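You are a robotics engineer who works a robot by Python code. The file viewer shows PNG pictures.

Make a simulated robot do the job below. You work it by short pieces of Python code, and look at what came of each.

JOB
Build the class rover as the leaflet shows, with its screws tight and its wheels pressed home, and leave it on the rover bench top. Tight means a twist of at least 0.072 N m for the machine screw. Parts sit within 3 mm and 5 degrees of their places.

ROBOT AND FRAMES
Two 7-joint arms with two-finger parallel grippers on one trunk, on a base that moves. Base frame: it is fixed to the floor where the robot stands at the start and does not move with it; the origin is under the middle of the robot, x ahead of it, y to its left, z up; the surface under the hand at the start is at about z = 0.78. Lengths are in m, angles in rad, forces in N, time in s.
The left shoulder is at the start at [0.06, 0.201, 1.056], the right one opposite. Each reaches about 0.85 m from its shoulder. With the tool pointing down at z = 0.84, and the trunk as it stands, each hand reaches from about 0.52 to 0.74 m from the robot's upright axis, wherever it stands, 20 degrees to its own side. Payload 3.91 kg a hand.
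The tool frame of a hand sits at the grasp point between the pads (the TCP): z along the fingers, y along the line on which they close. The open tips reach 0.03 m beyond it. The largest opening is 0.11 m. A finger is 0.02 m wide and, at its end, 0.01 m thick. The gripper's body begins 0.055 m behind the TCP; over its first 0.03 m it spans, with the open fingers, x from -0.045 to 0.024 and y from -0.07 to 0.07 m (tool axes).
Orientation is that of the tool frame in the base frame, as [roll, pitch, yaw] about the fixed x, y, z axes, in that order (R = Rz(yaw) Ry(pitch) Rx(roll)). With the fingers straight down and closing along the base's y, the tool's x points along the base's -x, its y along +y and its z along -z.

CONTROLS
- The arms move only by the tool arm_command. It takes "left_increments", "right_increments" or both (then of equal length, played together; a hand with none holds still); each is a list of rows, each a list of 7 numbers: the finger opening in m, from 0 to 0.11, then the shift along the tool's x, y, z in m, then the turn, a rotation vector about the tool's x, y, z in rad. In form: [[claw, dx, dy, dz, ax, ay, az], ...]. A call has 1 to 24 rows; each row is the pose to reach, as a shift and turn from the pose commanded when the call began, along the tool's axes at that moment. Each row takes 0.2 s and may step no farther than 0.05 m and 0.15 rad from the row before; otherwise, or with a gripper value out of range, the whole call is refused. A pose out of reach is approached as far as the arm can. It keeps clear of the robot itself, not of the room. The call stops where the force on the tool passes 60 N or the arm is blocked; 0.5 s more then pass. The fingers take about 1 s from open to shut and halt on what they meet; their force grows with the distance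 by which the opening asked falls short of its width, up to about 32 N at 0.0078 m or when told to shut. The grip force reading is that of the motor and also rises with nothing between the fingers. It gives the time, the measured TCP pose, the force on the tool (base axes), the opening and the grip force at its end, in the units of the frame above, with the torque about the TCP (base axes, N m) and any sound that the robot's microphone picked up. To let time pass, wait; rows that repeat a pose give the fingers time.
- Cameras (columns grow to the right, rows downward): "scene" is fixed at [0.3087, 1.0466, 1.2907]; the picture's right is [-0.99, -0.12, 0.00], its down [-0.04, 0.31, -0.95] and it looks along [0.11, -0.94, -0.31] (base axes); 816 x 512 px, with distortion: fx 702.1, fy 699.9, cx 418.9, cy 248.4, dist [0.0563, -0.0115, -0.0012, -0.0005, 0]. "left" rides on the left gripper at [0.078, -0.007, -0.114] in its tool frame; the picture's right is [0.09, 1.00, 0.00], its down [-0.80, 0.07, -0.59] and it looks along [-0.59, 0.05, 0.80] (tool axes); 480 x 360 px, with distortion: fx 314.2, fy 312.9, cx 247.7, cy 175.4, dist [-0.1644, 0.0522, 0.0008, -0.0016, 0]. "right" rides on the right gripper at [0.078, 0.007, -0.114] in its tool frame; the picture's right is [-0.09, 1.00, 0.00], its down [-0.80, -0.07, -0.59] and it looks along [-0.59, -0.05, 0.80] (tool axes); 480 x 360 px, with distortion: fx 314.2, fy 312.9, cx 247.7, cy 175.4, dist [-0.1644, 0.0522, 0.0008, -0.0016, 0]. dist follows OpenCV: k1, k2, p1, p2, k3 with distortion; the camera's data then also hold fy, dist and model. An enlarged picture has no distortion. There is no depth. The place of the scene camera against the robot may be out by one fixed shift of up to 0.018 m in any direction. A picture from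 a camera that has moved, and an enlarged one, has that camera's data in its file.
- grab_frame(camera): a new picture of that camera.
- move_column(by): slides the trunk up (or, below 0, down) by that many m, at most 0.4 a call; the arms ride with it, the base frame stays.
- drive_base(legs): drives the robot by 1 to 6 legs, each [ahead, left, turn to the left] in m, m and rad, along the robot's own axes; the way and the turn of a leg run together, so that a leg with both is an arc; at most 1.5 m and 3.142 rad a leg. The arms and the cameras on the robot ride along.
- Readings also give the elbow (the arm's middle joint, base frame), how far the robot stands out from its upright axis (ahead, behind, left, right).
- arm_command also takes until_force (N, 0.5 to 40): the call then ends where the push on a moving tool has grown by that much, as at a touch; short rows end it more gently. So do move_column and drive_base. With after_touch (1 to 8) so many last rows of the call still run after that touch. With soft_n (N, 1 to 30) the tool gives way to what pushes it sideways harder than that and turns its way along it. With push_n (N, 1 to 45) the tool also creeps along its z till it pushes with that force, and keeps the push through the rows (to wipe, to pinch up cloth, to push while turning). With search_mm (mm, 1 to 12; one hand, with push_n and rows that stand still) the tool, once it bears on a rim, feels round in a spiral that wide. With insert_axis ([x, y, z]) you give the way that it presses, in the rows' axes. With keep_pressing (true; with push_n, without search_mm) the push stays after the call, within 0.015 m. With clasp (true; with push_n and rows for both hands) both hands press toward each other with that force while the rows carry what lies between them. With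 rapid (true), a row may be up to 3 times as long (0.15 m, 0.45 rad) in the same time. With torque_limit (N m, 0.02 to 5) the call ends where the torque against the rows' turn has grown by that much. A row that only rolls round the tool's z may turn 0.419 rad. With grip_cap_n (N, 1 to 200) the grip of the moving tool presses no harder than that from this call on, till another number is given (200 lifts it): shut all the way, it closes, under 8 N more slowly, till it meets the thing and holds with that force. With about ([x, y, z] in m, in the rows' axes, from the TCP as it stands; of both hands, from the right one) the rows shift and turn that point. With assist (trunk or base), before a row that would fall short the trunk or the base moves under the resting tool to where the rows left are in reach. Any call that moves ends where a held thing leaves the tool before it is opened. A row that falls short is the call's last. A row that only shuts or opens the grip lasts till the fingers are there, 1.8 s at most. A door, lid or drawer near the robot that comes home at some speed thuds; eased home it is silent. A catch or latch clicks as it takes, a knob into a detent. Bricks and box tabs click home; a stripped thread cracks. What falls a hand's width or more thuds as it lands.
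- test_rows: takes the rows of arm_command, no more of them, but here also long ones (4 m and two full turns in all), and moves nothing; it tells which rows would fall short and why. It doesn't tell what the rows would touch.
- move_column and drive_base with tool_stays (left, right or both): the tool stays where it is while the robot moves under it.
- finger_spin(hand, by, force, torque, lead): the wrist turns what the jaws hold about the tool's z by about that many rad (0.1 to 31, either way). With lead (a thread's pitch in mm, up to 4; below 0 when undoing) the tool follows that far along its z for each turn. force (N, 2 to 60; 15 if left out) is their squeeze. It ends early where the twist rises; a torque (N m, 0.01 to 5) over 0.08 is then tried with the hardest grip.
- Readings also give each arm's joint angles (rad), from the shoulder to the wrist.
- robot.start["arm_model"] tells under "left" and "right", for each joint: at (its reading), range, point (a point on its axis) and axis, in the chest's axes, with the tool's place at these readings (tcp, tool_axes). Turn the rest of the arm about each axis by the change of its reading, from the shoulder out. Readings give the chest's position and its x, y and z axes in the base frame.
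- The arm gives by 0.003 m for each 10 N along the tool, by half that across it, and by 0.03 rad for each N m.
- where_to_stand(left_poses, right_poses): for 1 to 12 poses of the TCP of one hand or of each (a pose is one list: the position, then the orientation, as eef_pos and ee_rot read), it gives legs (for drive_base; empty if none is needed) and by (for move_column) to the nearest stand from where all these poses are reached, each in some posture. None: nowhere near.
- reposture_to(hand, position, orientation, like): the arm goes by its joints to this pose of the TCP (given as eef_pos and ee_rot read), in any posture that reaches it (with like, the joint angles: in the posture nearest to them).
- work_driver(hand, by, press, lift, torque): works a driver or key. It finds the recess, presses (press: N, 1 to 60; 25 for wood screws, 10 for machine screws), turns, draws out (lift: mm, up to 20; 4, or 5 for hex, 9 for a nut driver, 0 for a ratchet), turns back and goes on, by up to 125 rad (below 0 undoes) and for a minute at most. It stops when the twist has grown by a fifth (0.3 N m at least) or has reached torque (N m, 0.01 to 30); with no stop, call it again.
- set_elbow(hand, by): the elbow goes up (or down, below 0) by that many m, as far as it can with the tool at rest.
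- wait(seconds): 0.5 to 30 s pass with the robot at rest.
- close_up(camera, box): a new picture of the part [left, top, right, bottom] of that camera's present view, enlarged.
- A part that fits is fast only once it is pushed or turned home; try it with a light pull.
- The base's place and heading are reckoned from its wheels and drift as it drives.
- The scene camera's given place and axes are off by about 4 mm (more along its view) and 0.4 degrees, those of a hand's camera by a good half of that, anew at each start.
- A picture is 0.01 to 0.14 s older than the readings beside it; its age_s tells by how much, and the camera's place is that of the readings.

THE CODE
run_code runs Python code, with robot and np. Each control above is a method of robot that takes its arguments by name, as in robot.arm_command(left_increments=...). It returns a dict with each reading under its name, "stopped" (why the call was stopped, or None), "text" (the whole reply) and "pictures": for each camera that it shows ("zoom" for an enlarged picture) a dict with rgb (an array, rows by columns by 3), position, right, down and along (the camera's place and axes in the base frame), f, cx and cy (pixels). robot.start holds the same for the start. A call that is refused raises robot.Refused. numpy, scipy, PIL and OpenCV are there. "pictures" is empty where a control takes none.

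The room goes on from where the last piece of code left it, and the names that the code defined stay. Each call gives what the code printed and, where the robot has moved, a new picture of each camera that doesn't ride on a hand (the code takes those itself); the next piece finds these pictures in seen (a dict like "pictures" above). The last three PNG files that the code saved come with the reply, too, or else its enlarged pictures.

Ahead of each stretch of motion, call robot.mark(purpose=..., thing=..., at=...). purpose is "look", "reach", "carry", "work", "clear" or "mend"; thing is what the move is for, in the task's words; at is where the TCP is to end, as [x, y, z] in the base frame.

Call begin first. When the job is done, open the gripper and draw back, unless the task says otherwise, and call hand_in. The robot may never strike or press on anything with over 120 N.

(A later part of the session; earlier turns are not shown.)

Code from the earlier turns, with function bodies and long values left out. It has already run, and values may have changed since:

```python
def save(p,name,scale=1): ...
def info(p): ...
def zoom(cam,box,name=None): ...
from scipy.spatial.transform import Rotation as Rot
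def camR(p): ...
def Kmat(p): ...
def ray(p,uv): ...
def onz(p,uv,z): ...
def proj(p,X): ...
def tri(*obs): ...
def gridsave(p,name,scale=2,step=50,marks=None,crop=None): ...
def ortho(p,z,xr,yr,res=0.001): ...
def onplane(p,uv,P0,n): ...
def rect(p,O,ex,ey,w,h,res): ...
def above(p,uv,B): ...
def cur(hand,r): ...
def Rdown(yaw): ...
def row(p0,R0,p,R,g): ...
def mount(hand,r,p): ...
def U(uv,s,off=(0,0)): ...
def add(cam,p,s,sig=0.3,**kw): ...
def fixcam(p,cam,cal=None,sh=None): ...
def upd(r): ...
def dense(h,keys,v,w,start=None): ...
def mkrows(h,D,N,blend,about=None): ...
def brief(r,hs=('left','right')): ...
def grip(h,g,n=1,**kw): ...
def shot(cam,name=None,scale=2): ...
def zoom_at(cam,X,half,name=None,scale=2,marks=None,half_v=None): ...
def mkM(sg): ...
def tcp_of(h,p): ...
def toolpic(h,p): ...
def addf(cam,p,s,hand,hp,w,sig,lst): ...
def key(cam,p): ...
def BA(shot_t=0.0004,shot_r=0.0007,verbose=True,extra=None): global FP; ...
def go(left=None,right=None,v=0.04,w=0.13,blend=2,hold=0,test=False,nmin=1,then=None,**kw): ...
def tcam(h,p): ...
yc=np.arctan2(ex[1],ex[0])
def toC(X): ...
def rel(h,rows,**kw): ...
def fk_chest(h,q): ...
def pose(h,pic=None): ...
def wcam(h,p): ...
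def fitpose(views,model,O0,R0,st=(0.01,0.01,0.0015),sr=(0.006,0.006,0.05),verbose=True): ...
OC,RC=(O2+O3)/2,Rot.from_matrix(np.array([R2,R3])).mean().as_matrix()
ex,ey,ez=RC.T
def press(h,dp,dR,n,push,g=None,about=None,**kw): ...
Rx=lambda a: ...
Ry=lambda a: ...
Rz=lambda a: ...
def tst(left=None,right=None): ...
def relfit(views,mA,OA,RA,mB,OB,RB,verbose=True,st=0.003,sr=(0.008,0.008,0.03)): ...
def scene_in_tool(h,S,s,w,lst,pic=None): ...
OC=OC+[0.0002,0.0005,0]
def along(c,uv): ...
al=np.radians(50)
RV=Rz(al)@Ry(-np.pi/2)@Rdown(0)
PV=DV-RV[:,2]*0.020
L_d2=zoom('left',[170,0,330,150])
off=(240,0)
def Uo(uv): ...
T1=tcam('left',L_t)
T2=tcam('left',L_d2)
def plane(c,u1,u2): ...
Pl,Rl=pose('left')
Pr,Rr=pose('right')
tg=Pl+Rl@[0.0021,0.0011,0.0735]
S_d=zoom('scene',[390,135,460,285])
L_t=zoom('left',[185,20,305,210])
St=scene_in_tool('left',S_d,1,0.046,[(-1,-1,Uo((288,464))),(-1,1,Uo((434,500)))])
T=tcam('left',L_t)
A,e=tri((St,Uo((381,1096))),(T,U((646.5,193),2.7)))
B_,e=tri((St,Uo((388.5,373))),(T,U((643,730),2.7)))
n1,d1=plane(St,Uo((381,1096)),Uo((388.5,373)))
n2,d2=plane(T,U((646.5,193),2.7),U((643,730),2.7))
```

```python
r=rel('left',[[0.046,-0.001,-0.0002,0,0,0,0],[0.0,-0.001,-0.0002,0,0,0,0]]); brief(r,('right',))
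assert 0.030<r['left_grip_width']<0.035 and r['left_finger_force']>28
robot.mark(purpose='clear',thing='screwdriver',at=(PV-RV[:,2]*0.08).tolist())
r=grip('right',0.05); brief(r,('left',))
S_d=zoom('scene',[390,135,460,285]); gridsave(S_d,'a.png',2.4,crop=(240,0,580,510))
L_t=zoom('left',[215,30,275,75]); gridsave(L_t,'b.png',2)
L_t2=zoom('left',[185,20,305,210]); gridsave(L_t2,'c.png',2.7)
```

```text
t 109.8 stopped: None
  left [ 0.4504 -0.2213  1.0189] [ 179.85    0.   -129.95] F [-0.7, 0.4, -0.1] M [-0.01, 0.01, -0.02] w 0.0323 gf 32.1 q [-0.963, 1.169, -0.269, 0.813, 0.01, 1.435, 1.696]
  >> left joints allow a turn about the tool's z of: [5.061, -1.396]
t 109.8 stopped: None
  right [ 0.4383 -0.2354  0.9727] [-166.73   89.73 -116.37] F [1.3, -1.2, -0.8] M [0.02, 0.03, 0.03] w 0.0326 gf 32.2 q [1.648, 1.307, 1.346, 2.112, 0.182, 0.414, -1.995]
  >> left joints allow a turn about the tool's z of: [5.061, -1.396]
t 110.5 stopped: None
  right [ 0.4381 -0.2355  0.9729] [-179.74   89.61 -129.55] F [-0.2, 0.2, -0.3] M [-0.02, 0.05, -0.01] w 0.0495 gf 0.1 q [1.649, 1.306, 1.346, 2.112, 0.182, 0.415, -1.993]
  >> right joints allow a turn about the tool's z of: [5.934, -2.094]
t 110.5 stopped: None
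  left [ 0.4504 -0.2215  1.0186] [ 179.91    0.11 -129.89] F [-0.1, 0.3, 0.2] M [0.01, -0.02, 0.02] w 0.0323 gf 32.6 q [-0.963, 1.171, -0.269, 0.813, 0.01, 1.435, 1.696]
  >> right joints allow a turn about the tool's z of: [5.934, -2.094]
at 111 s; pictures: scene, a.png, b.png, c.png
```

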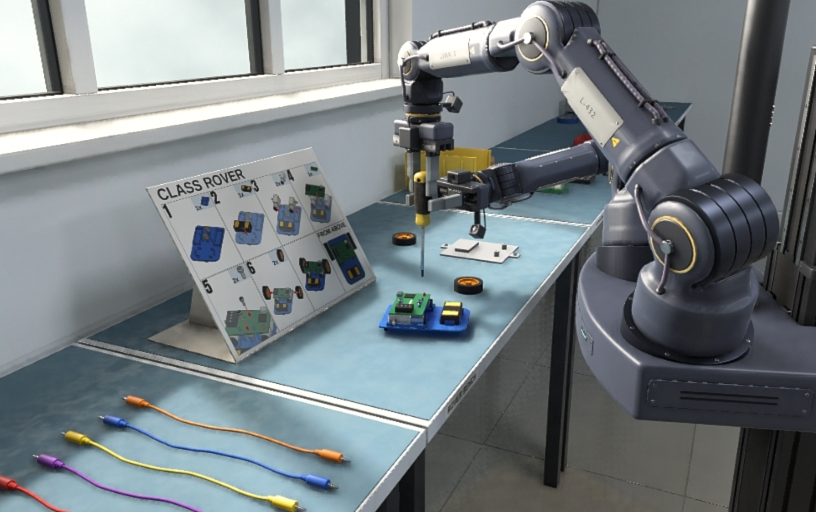

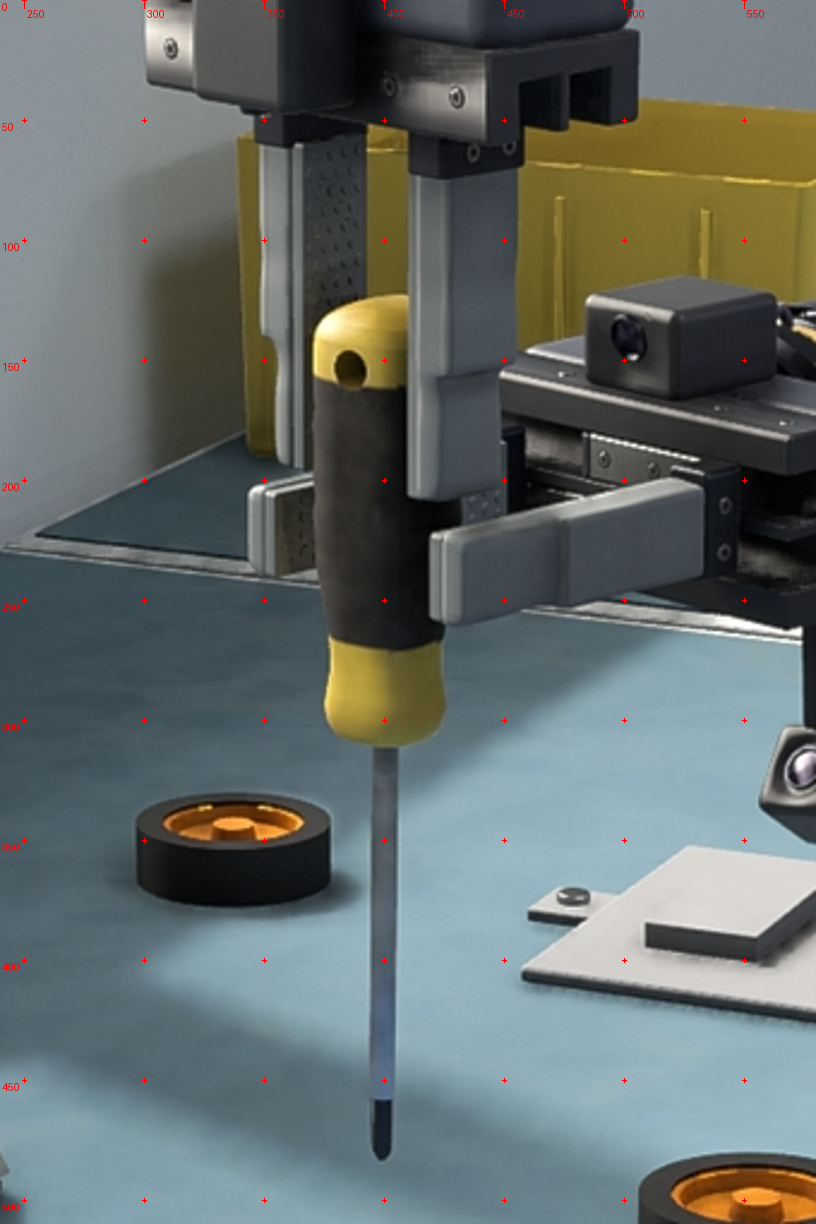

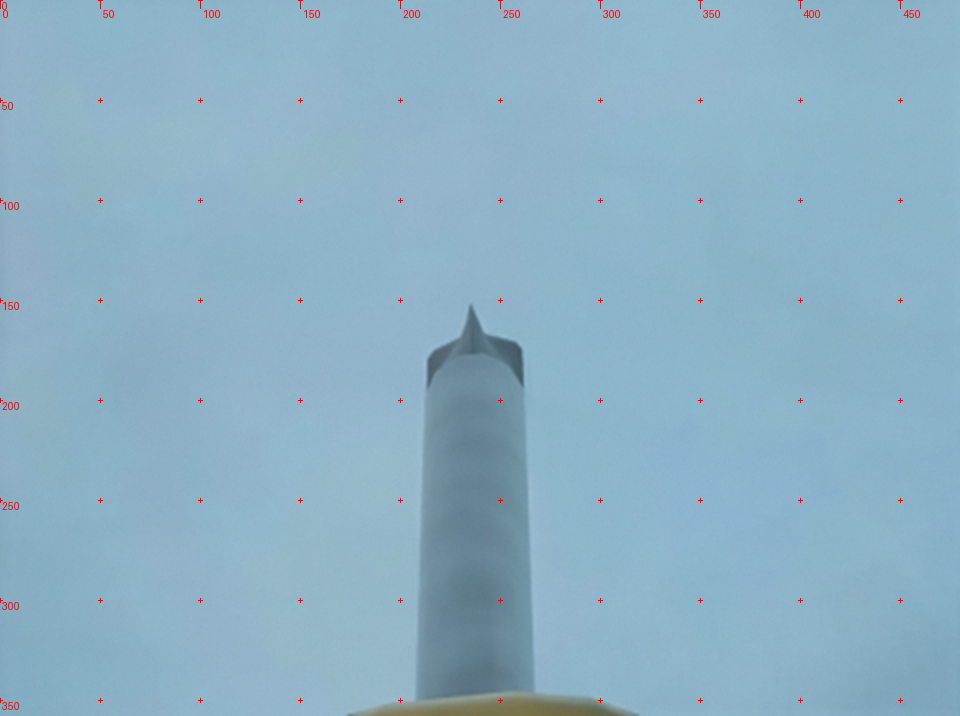

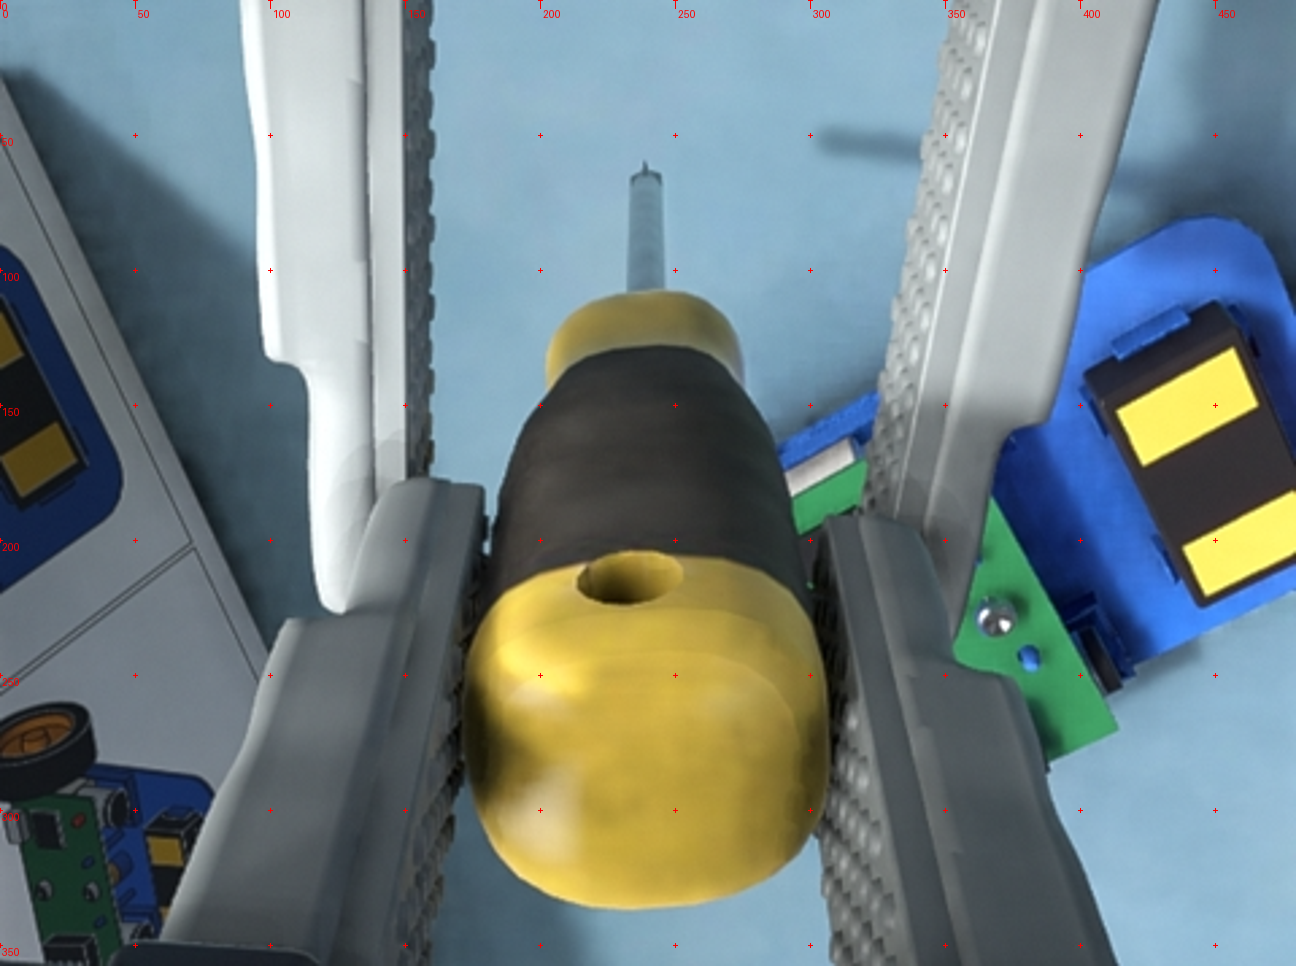

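```python
St=scene_in_tool('left',S_d,1,0.0323,[(-1,-1,Uo((304,467))),(-1,1,Uo((407,495)))]); T=tcam('left',L_t)
A,e=tri((St,Uo((381.5,1097))),(T,U((475.5,400),2))); print('near tip',A*1000,e)
tip_t=np.array([A[0],A[1],above(St,Uo((381,1160)),A)[2]]); print(tip_t)
OC=OC+[-0.0005,-0.0003,0]
Pl,Rl=pose('left'); Rt=RC@Rdown(al-yc); Xs=OC+RC@[0.0191,0,0.025]; Pt=Xs+ez*0.007-Rt@tip_t; print(Pt)
robot.mark(purpose='carry',thing='screwdriver to the front screw',at=Pt.tolist())
r=go(left=[(Pl+RV[:,2]*0.04+[0,0,0.008],None,None,0.015),(Pt+[0,-0.01,0.022],Rt,None,0.025),(Pt,None,None,0.012)])
L_s=zoom_at('left',Xs,30,'a.png',2.5,marks=[Xs])
S_s=zoom_at('scene',Xs+[0,0,0.006],24,'b.png',1.4,marks=[Xs])
```

```text
finger shifts [[0.25, 0.65, 1.33], [0.34, 0.57, 0.76]]
near tip [ -0.187   -1.1189 179.6373] [0.3, 0.3]
[-0.0002 -0.0011  0.1954]
[ 0.4764 -0.0948  1.0296]
t 113.1 stopped: None
  left [ 0.476  -0.0945  1.0312] [ 179.74   -0.74 -130.23] F [1.0, -0.1, 0.0] M [0.03, -0.01, -0.01] w 0.0323 gf 31.3 q [-0.845, 0.897, -0.305, 1.183, -0.033, 1.295, 1.506]
  >> left joints allow a turn about the tool's z of: [5.061, -1.92]
  pose left [ 0.4753 -0.0955  1.0308] err [-1.1 -0.7  1.2] [-0.19 -0.    0.07]
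at 113 s; pictures: scene, a.png, b.png
```

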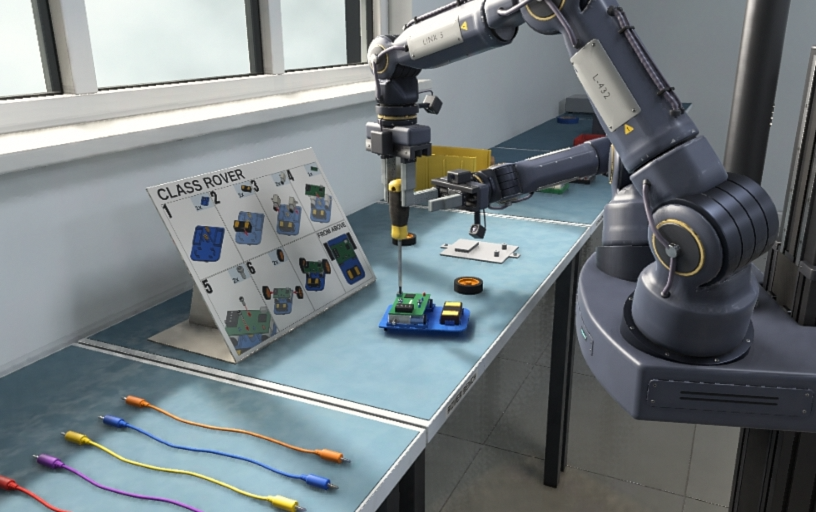

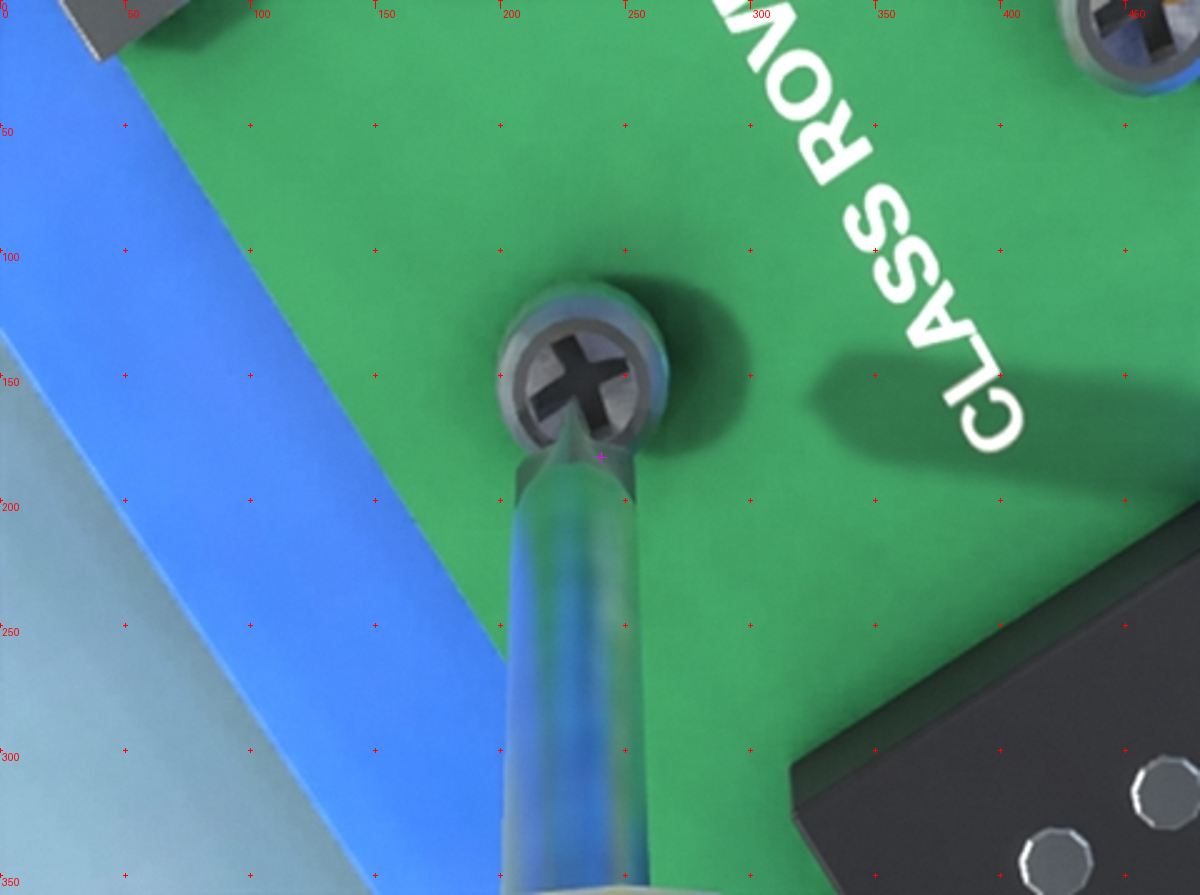

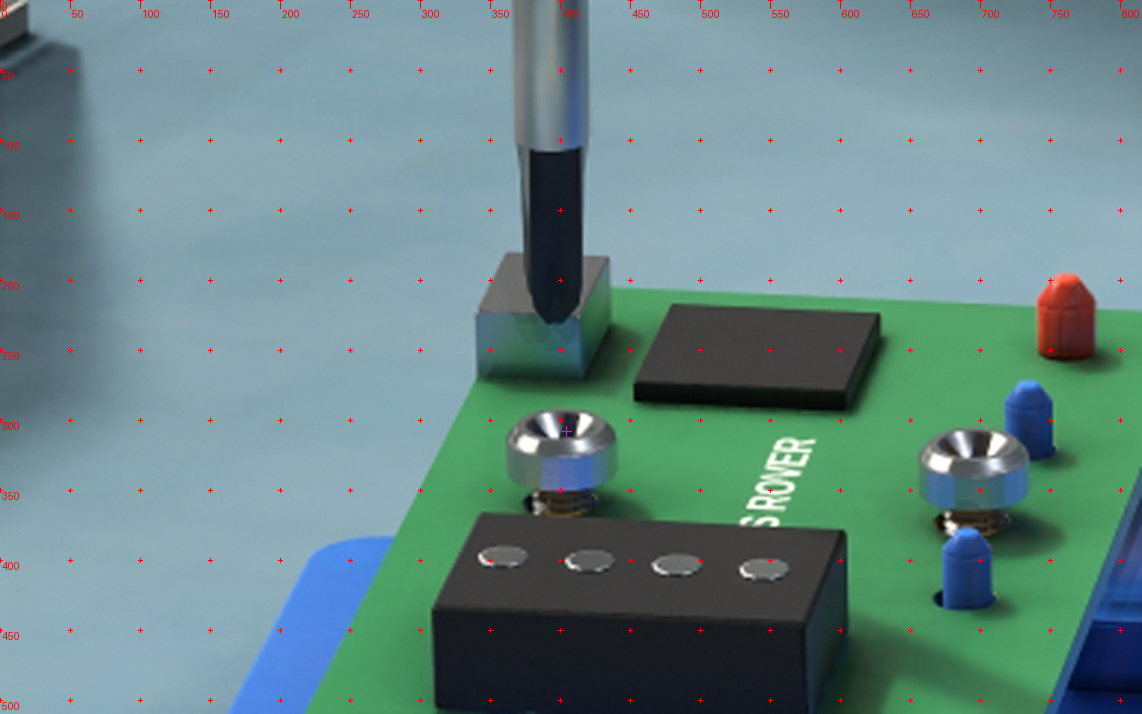

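```python
W=wcam('left',L_s); Sw=fixcam(S_s,'scene'); P,R=pose('left')
Xa,e=tri((Sw,U((562,425),1.4)),(W,U((581,388),2.5))); print('head',Xa,e)
Xb,e=tri((Sw,U((551.5,140),1.4)),(W,U((575,521),2.5))); print('shaft',Xb,e)
Xt=Xb+R[:,2]*0.0156; print('tip seen',above(Sw,U((555,321),1.4),Xt),Xt)
d=R.T@(Xa-Xt); print(d*1000,'tip in tool',R.T@(Xt-P)*1000)
```

```text
head [ 0.4749 -0.0976  0.827 ] [0.8, 0.8]
shaft [ 0.4755 -0.0974  0.852 ] [0.9, 0.9]
tip seen [ 0.4762 -0.0974  0.8363] [ 0.4753 -0.0975  0.8364]
[0.1834 0.1884 9.319 ] tip in tool [ -0.9433  -2.022  194.4821]
at 113 s; pictures: none, as the robot has not moved
```

```python
robot.mark(purpose='work',thing='front screw',at=(P-ez*0.014).tolist())
r=upd(robot.work_driver(hand='left',by=27,press=10,lift=4,torque=0.12)); brief(r,('left',)); print([k for k in r if not k.startswith(('left','right'))])
S_s=zoom_at('scene',Xs+[0,0,0.006],24,'b.png',1.4,marks=[Xs])
L_s=zoom_at('left',Xs,40,'a.png',2.5,marks=[Xs])
```

```text
t 175.3 stopped: None
  left [ 0.4762 -0.0944  1.0218] [179.22   0.4   -8.14] F [0.6, 0.2, -0.6] M [-0.02, 0.0, 0.04] w 0.0323 gf 32.0 q [-0.384, 0.946, 0.553, 1.206, -0.681, 1.403, -2.264]
  >> turned: 17.436
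['stopped', 'text', 't', 'trunk travel left (down, up)', 'robot x, y, heading', 'stands out', 'chest position', 'chest axes', 'turned', 'pictures']
at 175 s; pictures: scene, b.png, a.png
```

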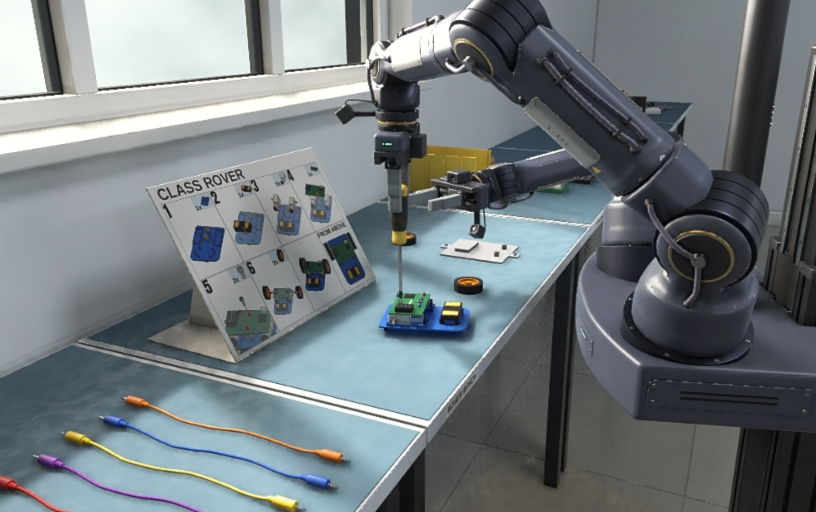

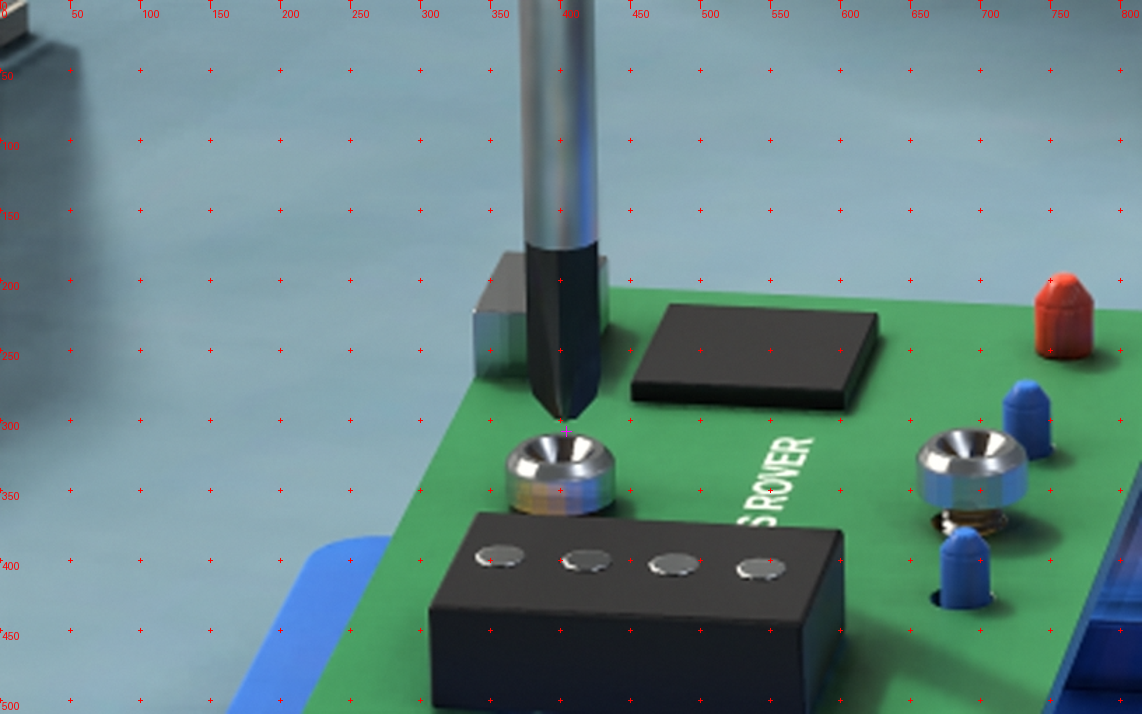

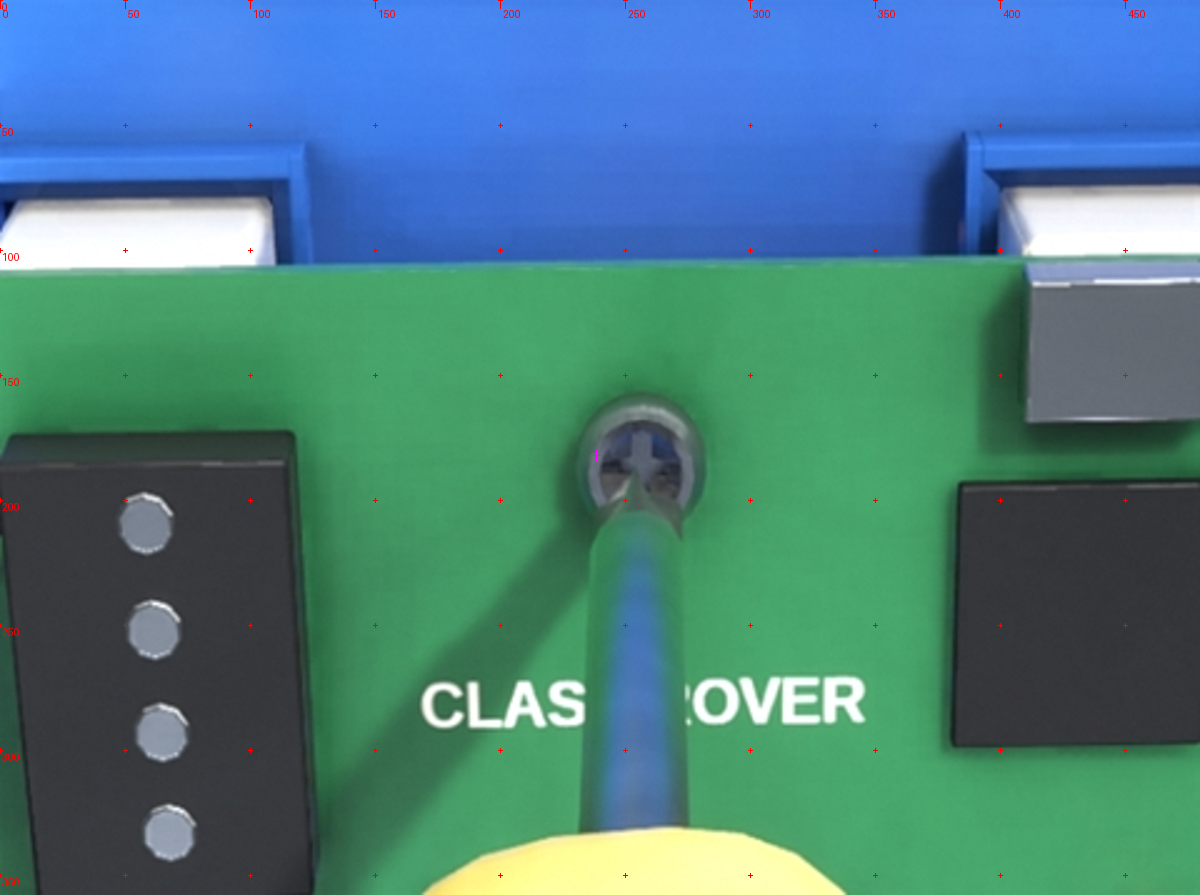

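```python
r=upd(robot.work_driver(hand='left',by=8,press=10,lift=4,torque=0.12)); brief(r,('left',))
S_s=zoom_at('scene',Xs+[0,0,0.006],24,'b.png',1.4,marks=[Xs])
L_s=zoom_at('left',Xs,55,'a.png',2.5,marks=[Xs])
```

```text
t 197.2 stopped: None
  left [ 0.4752 -0.0952  1.0167] [-179.79    0.46   88.24] F [0.9, -0.8, -1.2] M [-0.12, -0.06, 0.02] w 0.0323 gf 31.5 q [-0.552, 0.897, 0.223, 1.213, -0.442, 1.309, -0.714]
  >> turned: 7.976
at 197 s; pictures: scene, b.png, a.png
```

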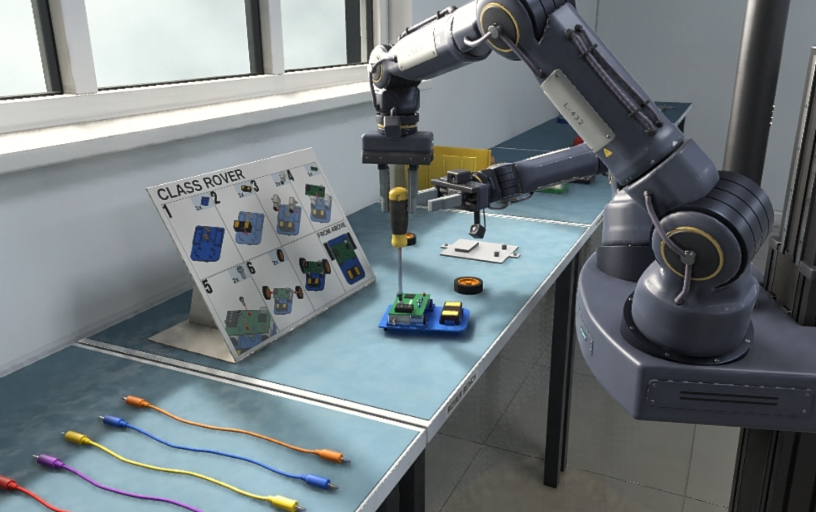

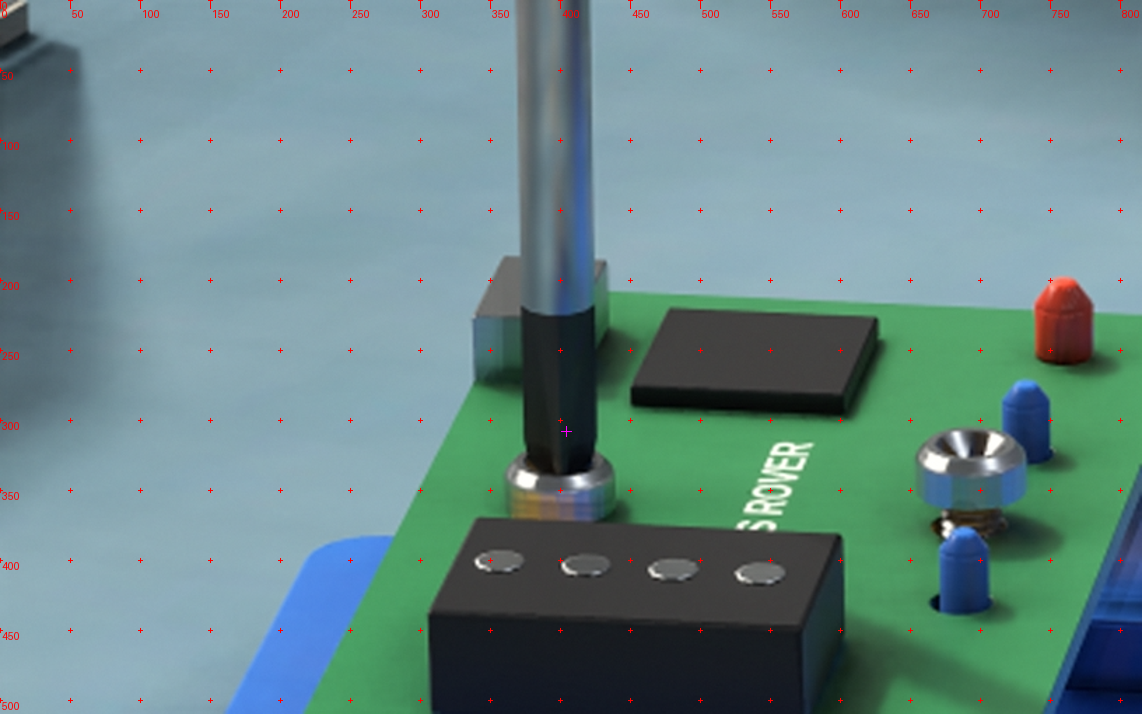

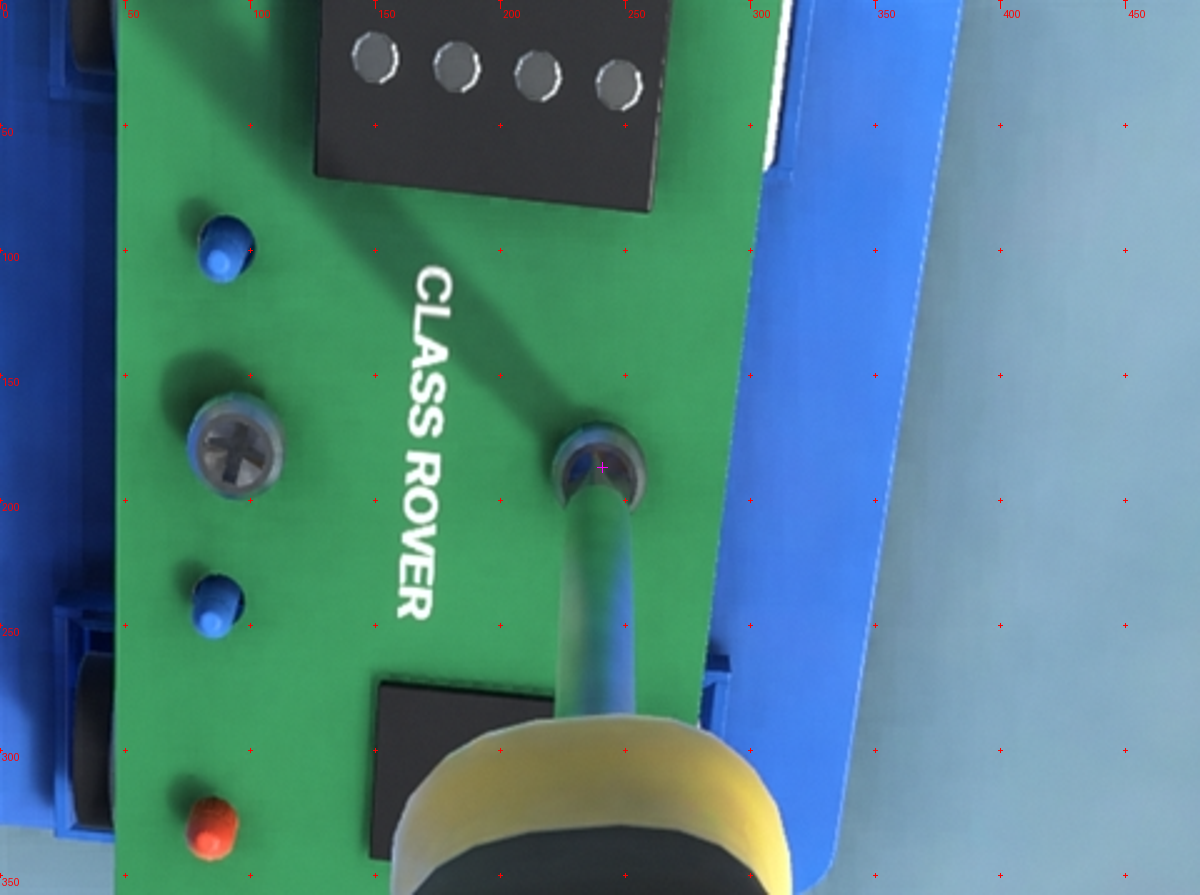

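```python
r=upd(robot.work_driver(hand='left',by=5,press=10,lift=4,torque=0.12)); brief(r,('left',))
S_s=zoom_at('scene',Xs+[0,0,0.006],24,'b.png',1.4,marks=[Xs])
L_s=zoom_at('left',Xs,55,'a.png',2.5,marks=[Xs])
```

```text
t 203.9 stopped: the twist has grown
  left [ 0.4773 -0.0973  1.0143] [ 179.68   -0.46 -129.66] F [0.3, 0.1, -0.3] M [-0.05, -0.03, -0.01] w 0.0323 gf 32.1 q [-0.845, 0.918, -0.314, 1.199, -0.026, 1.262, 1.515]
  >> turned: 0.506 | stopped: the twist has grown
at 204 s; pictures: scene, b.png, a.png
```

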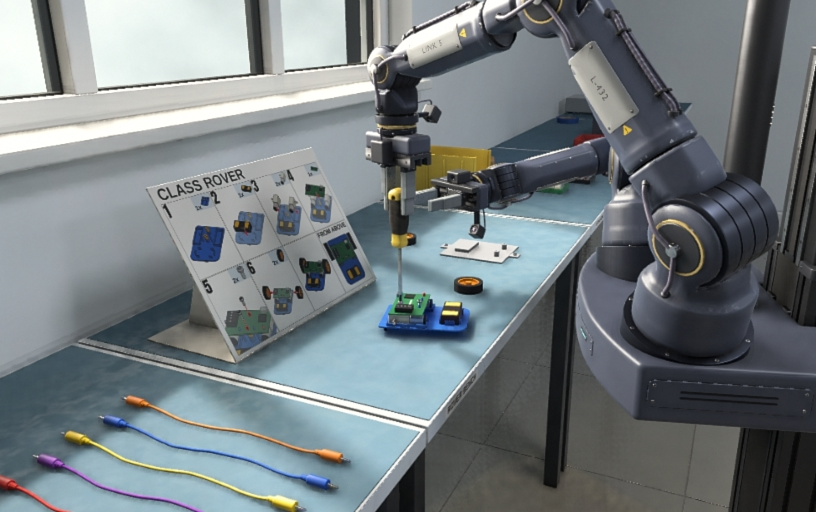

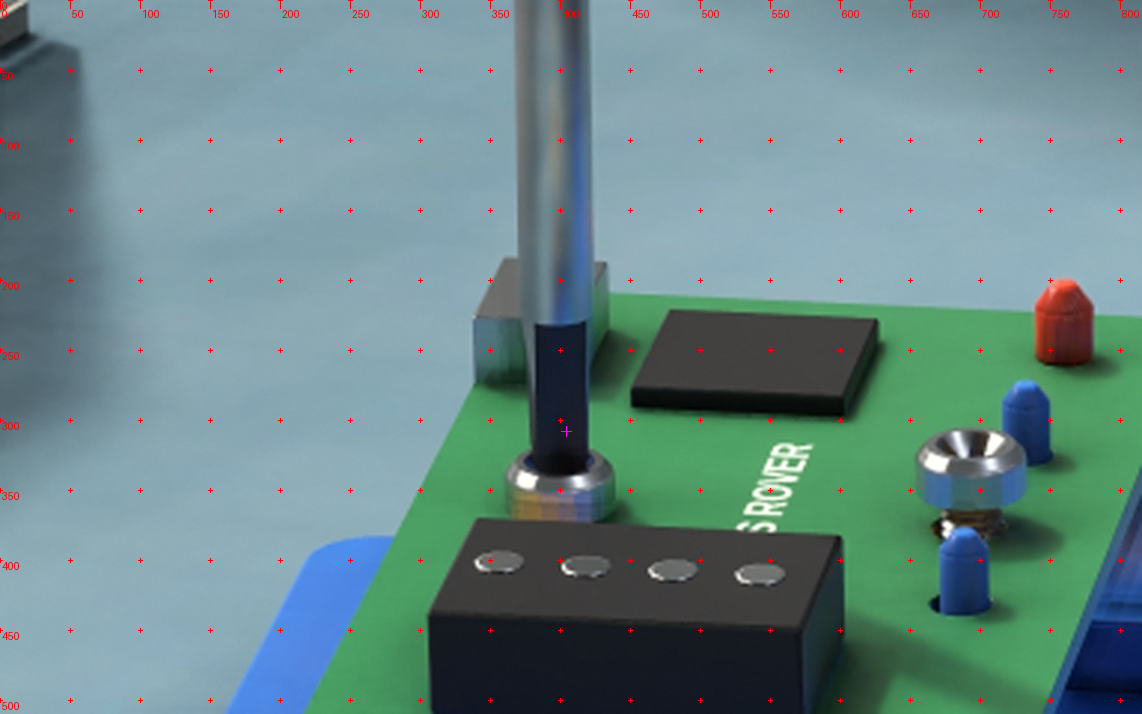

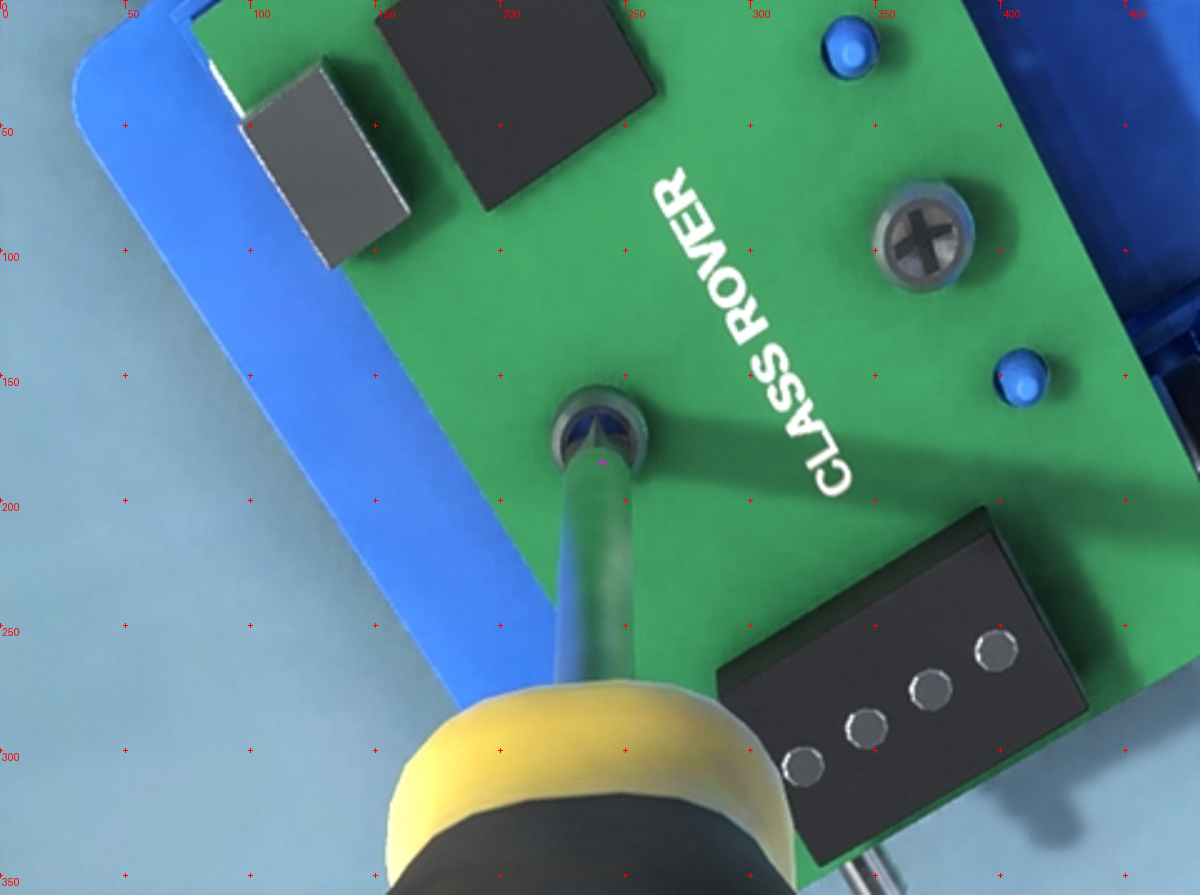

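```python
tip_t=np.array([-0.0005,-0.0015,0.195])
P0,R0_=pose('left')
rows=[[0,0,0,0.001,0,0,0]]*3+[[0,0,0,0.001,0,0,0.025*i] for i in range(1,13)]
r=rel('left',rows,push_n=10,torque_limit=0.11,about=tip_t.tolist())
P,R=pose('left'); print(Rot.from_matrix(R0_.T@R).as_rotvec(),(P-P0)*1000); print(r['text'])
S_s=zoom_at('scene',Xs+[0,0,0.006],24,'b.png',1.4,marks=[Xs])
```

```text
t 206.5 stopped: stopped in row 9 (left hand): the torque grew by the amount asked; the commanded pose is now the measured one
  left [ 0.4775 -0.096   1.0143] [ 179.85   -0.97 -135.91] F [0.7, -0.6, -0.6] M [-0.03, -0.01, 0.05] w 0.0323 gf 32.2 q [-0.827, 0.915, -0.288, 1.199, -0.042, 1.262, 1.412]
  >> left joints allow a turn about the tool's z of: [4.887, -2.094] | stopped in row 9 (left hand): the torque grew by the amount asked; the commanded pose is now the measured one
[0.0004 0.0059 0.1105] [ 0.2005  0.6194 -0.3248]
t: 206.5
left_eef_pos: [0.4775, -0.096, 1.0143]
left_ee_rot: [3.139, -0.017, -2.372]
left_contact_force: [0.7, -0.6, -0.6]
left_moment: [-0.03, -0.01, 0.05]
left_grip_width: 0.0323
left_finger_force: 32.2
left_joint angles: [-0.827, 0.915, -0.288, 1.199, -0.042, 1.262, 1.412]
left_elbow: [0.2397, 0.0888, 1.3172]
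right_eef_pos: [0.4395, -0.2353, 0.9724]
right_ee_rot: [3.065, 1.567, -2.339]
right_contact_force: [0.1, 0.1, -0.5]
right_moment: [-0.01, -0.02, 0.05]
right_grip_width: 0.0495
right_finger_force: 0.1
right_joint angles: [1.646, 1.307, 1.346, 2.112, 0.182, 0.414, -1.993]
right_elbow: [0.0362, -0.5361, 1.0258]
left joints allow a turn about the tool's z of: [4.887, -2.094]
trunk travel left (down, up): [-0.5, 0.09]
robot x, y, heading: [-0.0019, -0.0003, 0.0]
stands out: [0.535, 0.287, 0.297, 0.609]
chest position: [0.0014, -0.0011, 1.0559]
chest axes: [[1.0, 0.0, -0.0017], [0.0, 1.0, 0.0016], [0.0017, -0.0016, 1.0]]
stopped in row 9 (left hand): the torque grew by the amount asked; the commanded pose is now the measured one
at 207 s; pictures: scene, b.png
```

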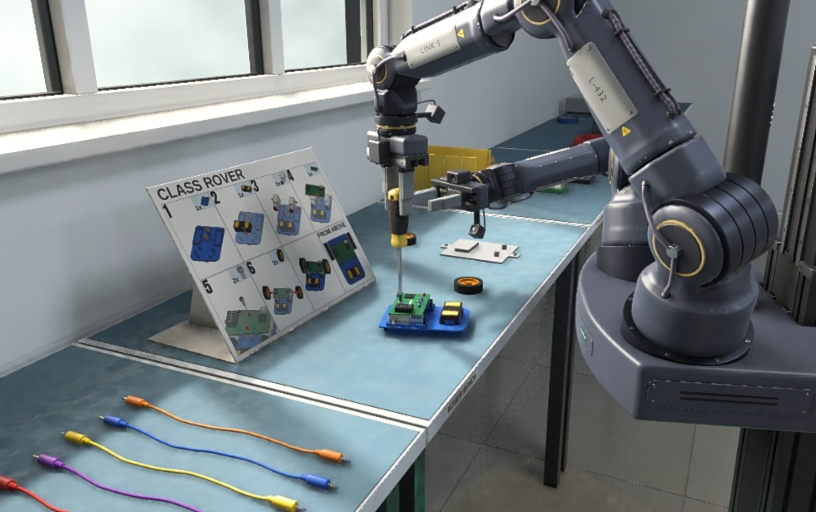

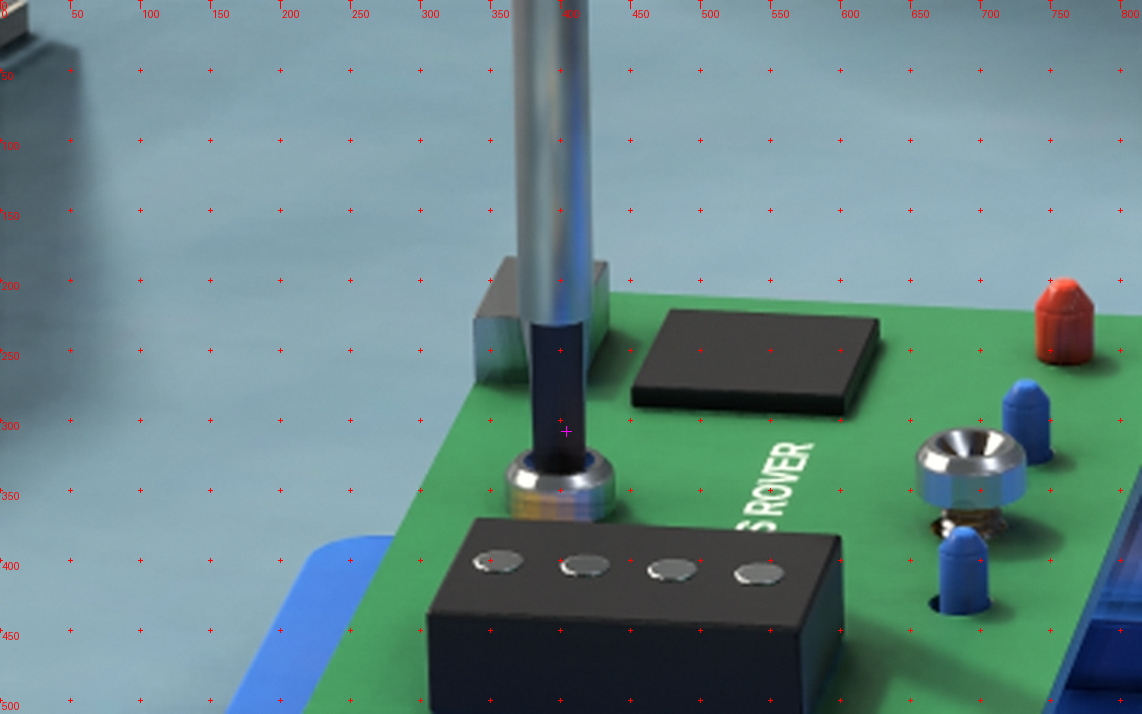

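```python
P,R=pose('left'); tp=P+R@tip_t; print(toC(tp))
Rt=RC@Rdown(al-yc); Xs2=OC+RC@[-0.015,0,0.025]
tp2=tp+RC@[-0.0340,0,0.012]; Pt=tp2-Rt@tip_t
robot.mark(purpose='carry',thing='screwdriver to the rear screw',at=Pt.tolist())
r=go(left=[(P+ez*0.013,None,None,0.005),(Pt,Rt,None,0.012)])
L_s=zoom_at('left',Xs2,30,'a.png',2.5,marks=[Xs2])
S_s=zoom_at('scene',Xs2+[0,0,0.006],24,'b.png',1.4,marks=[Xs2])
```

```text
[19.6 -1.9 18.1]
t 208.6 stopped: None
  left [ 0.4435 -0.0953  1.0275] [ 179.62   -0.86 -130.29] F [0.4, 0.0, -0.9] M [0.0, -0.02, 0.0] w 0.0323 gf 31.5 q [-0.901, 0.84, -0.312, 1.311, -0.031, 1.241, 1.545]
  >> left joints allow a turn about the tool's z of: [5.061, -2.094]
  pose left [ 0.4435 -0.0947  1.0274] err [ 1.1  0.9 -0.3] [-0.14  0.13  0.03]
at 209 s; pictures: scene, a.png, b.png
```

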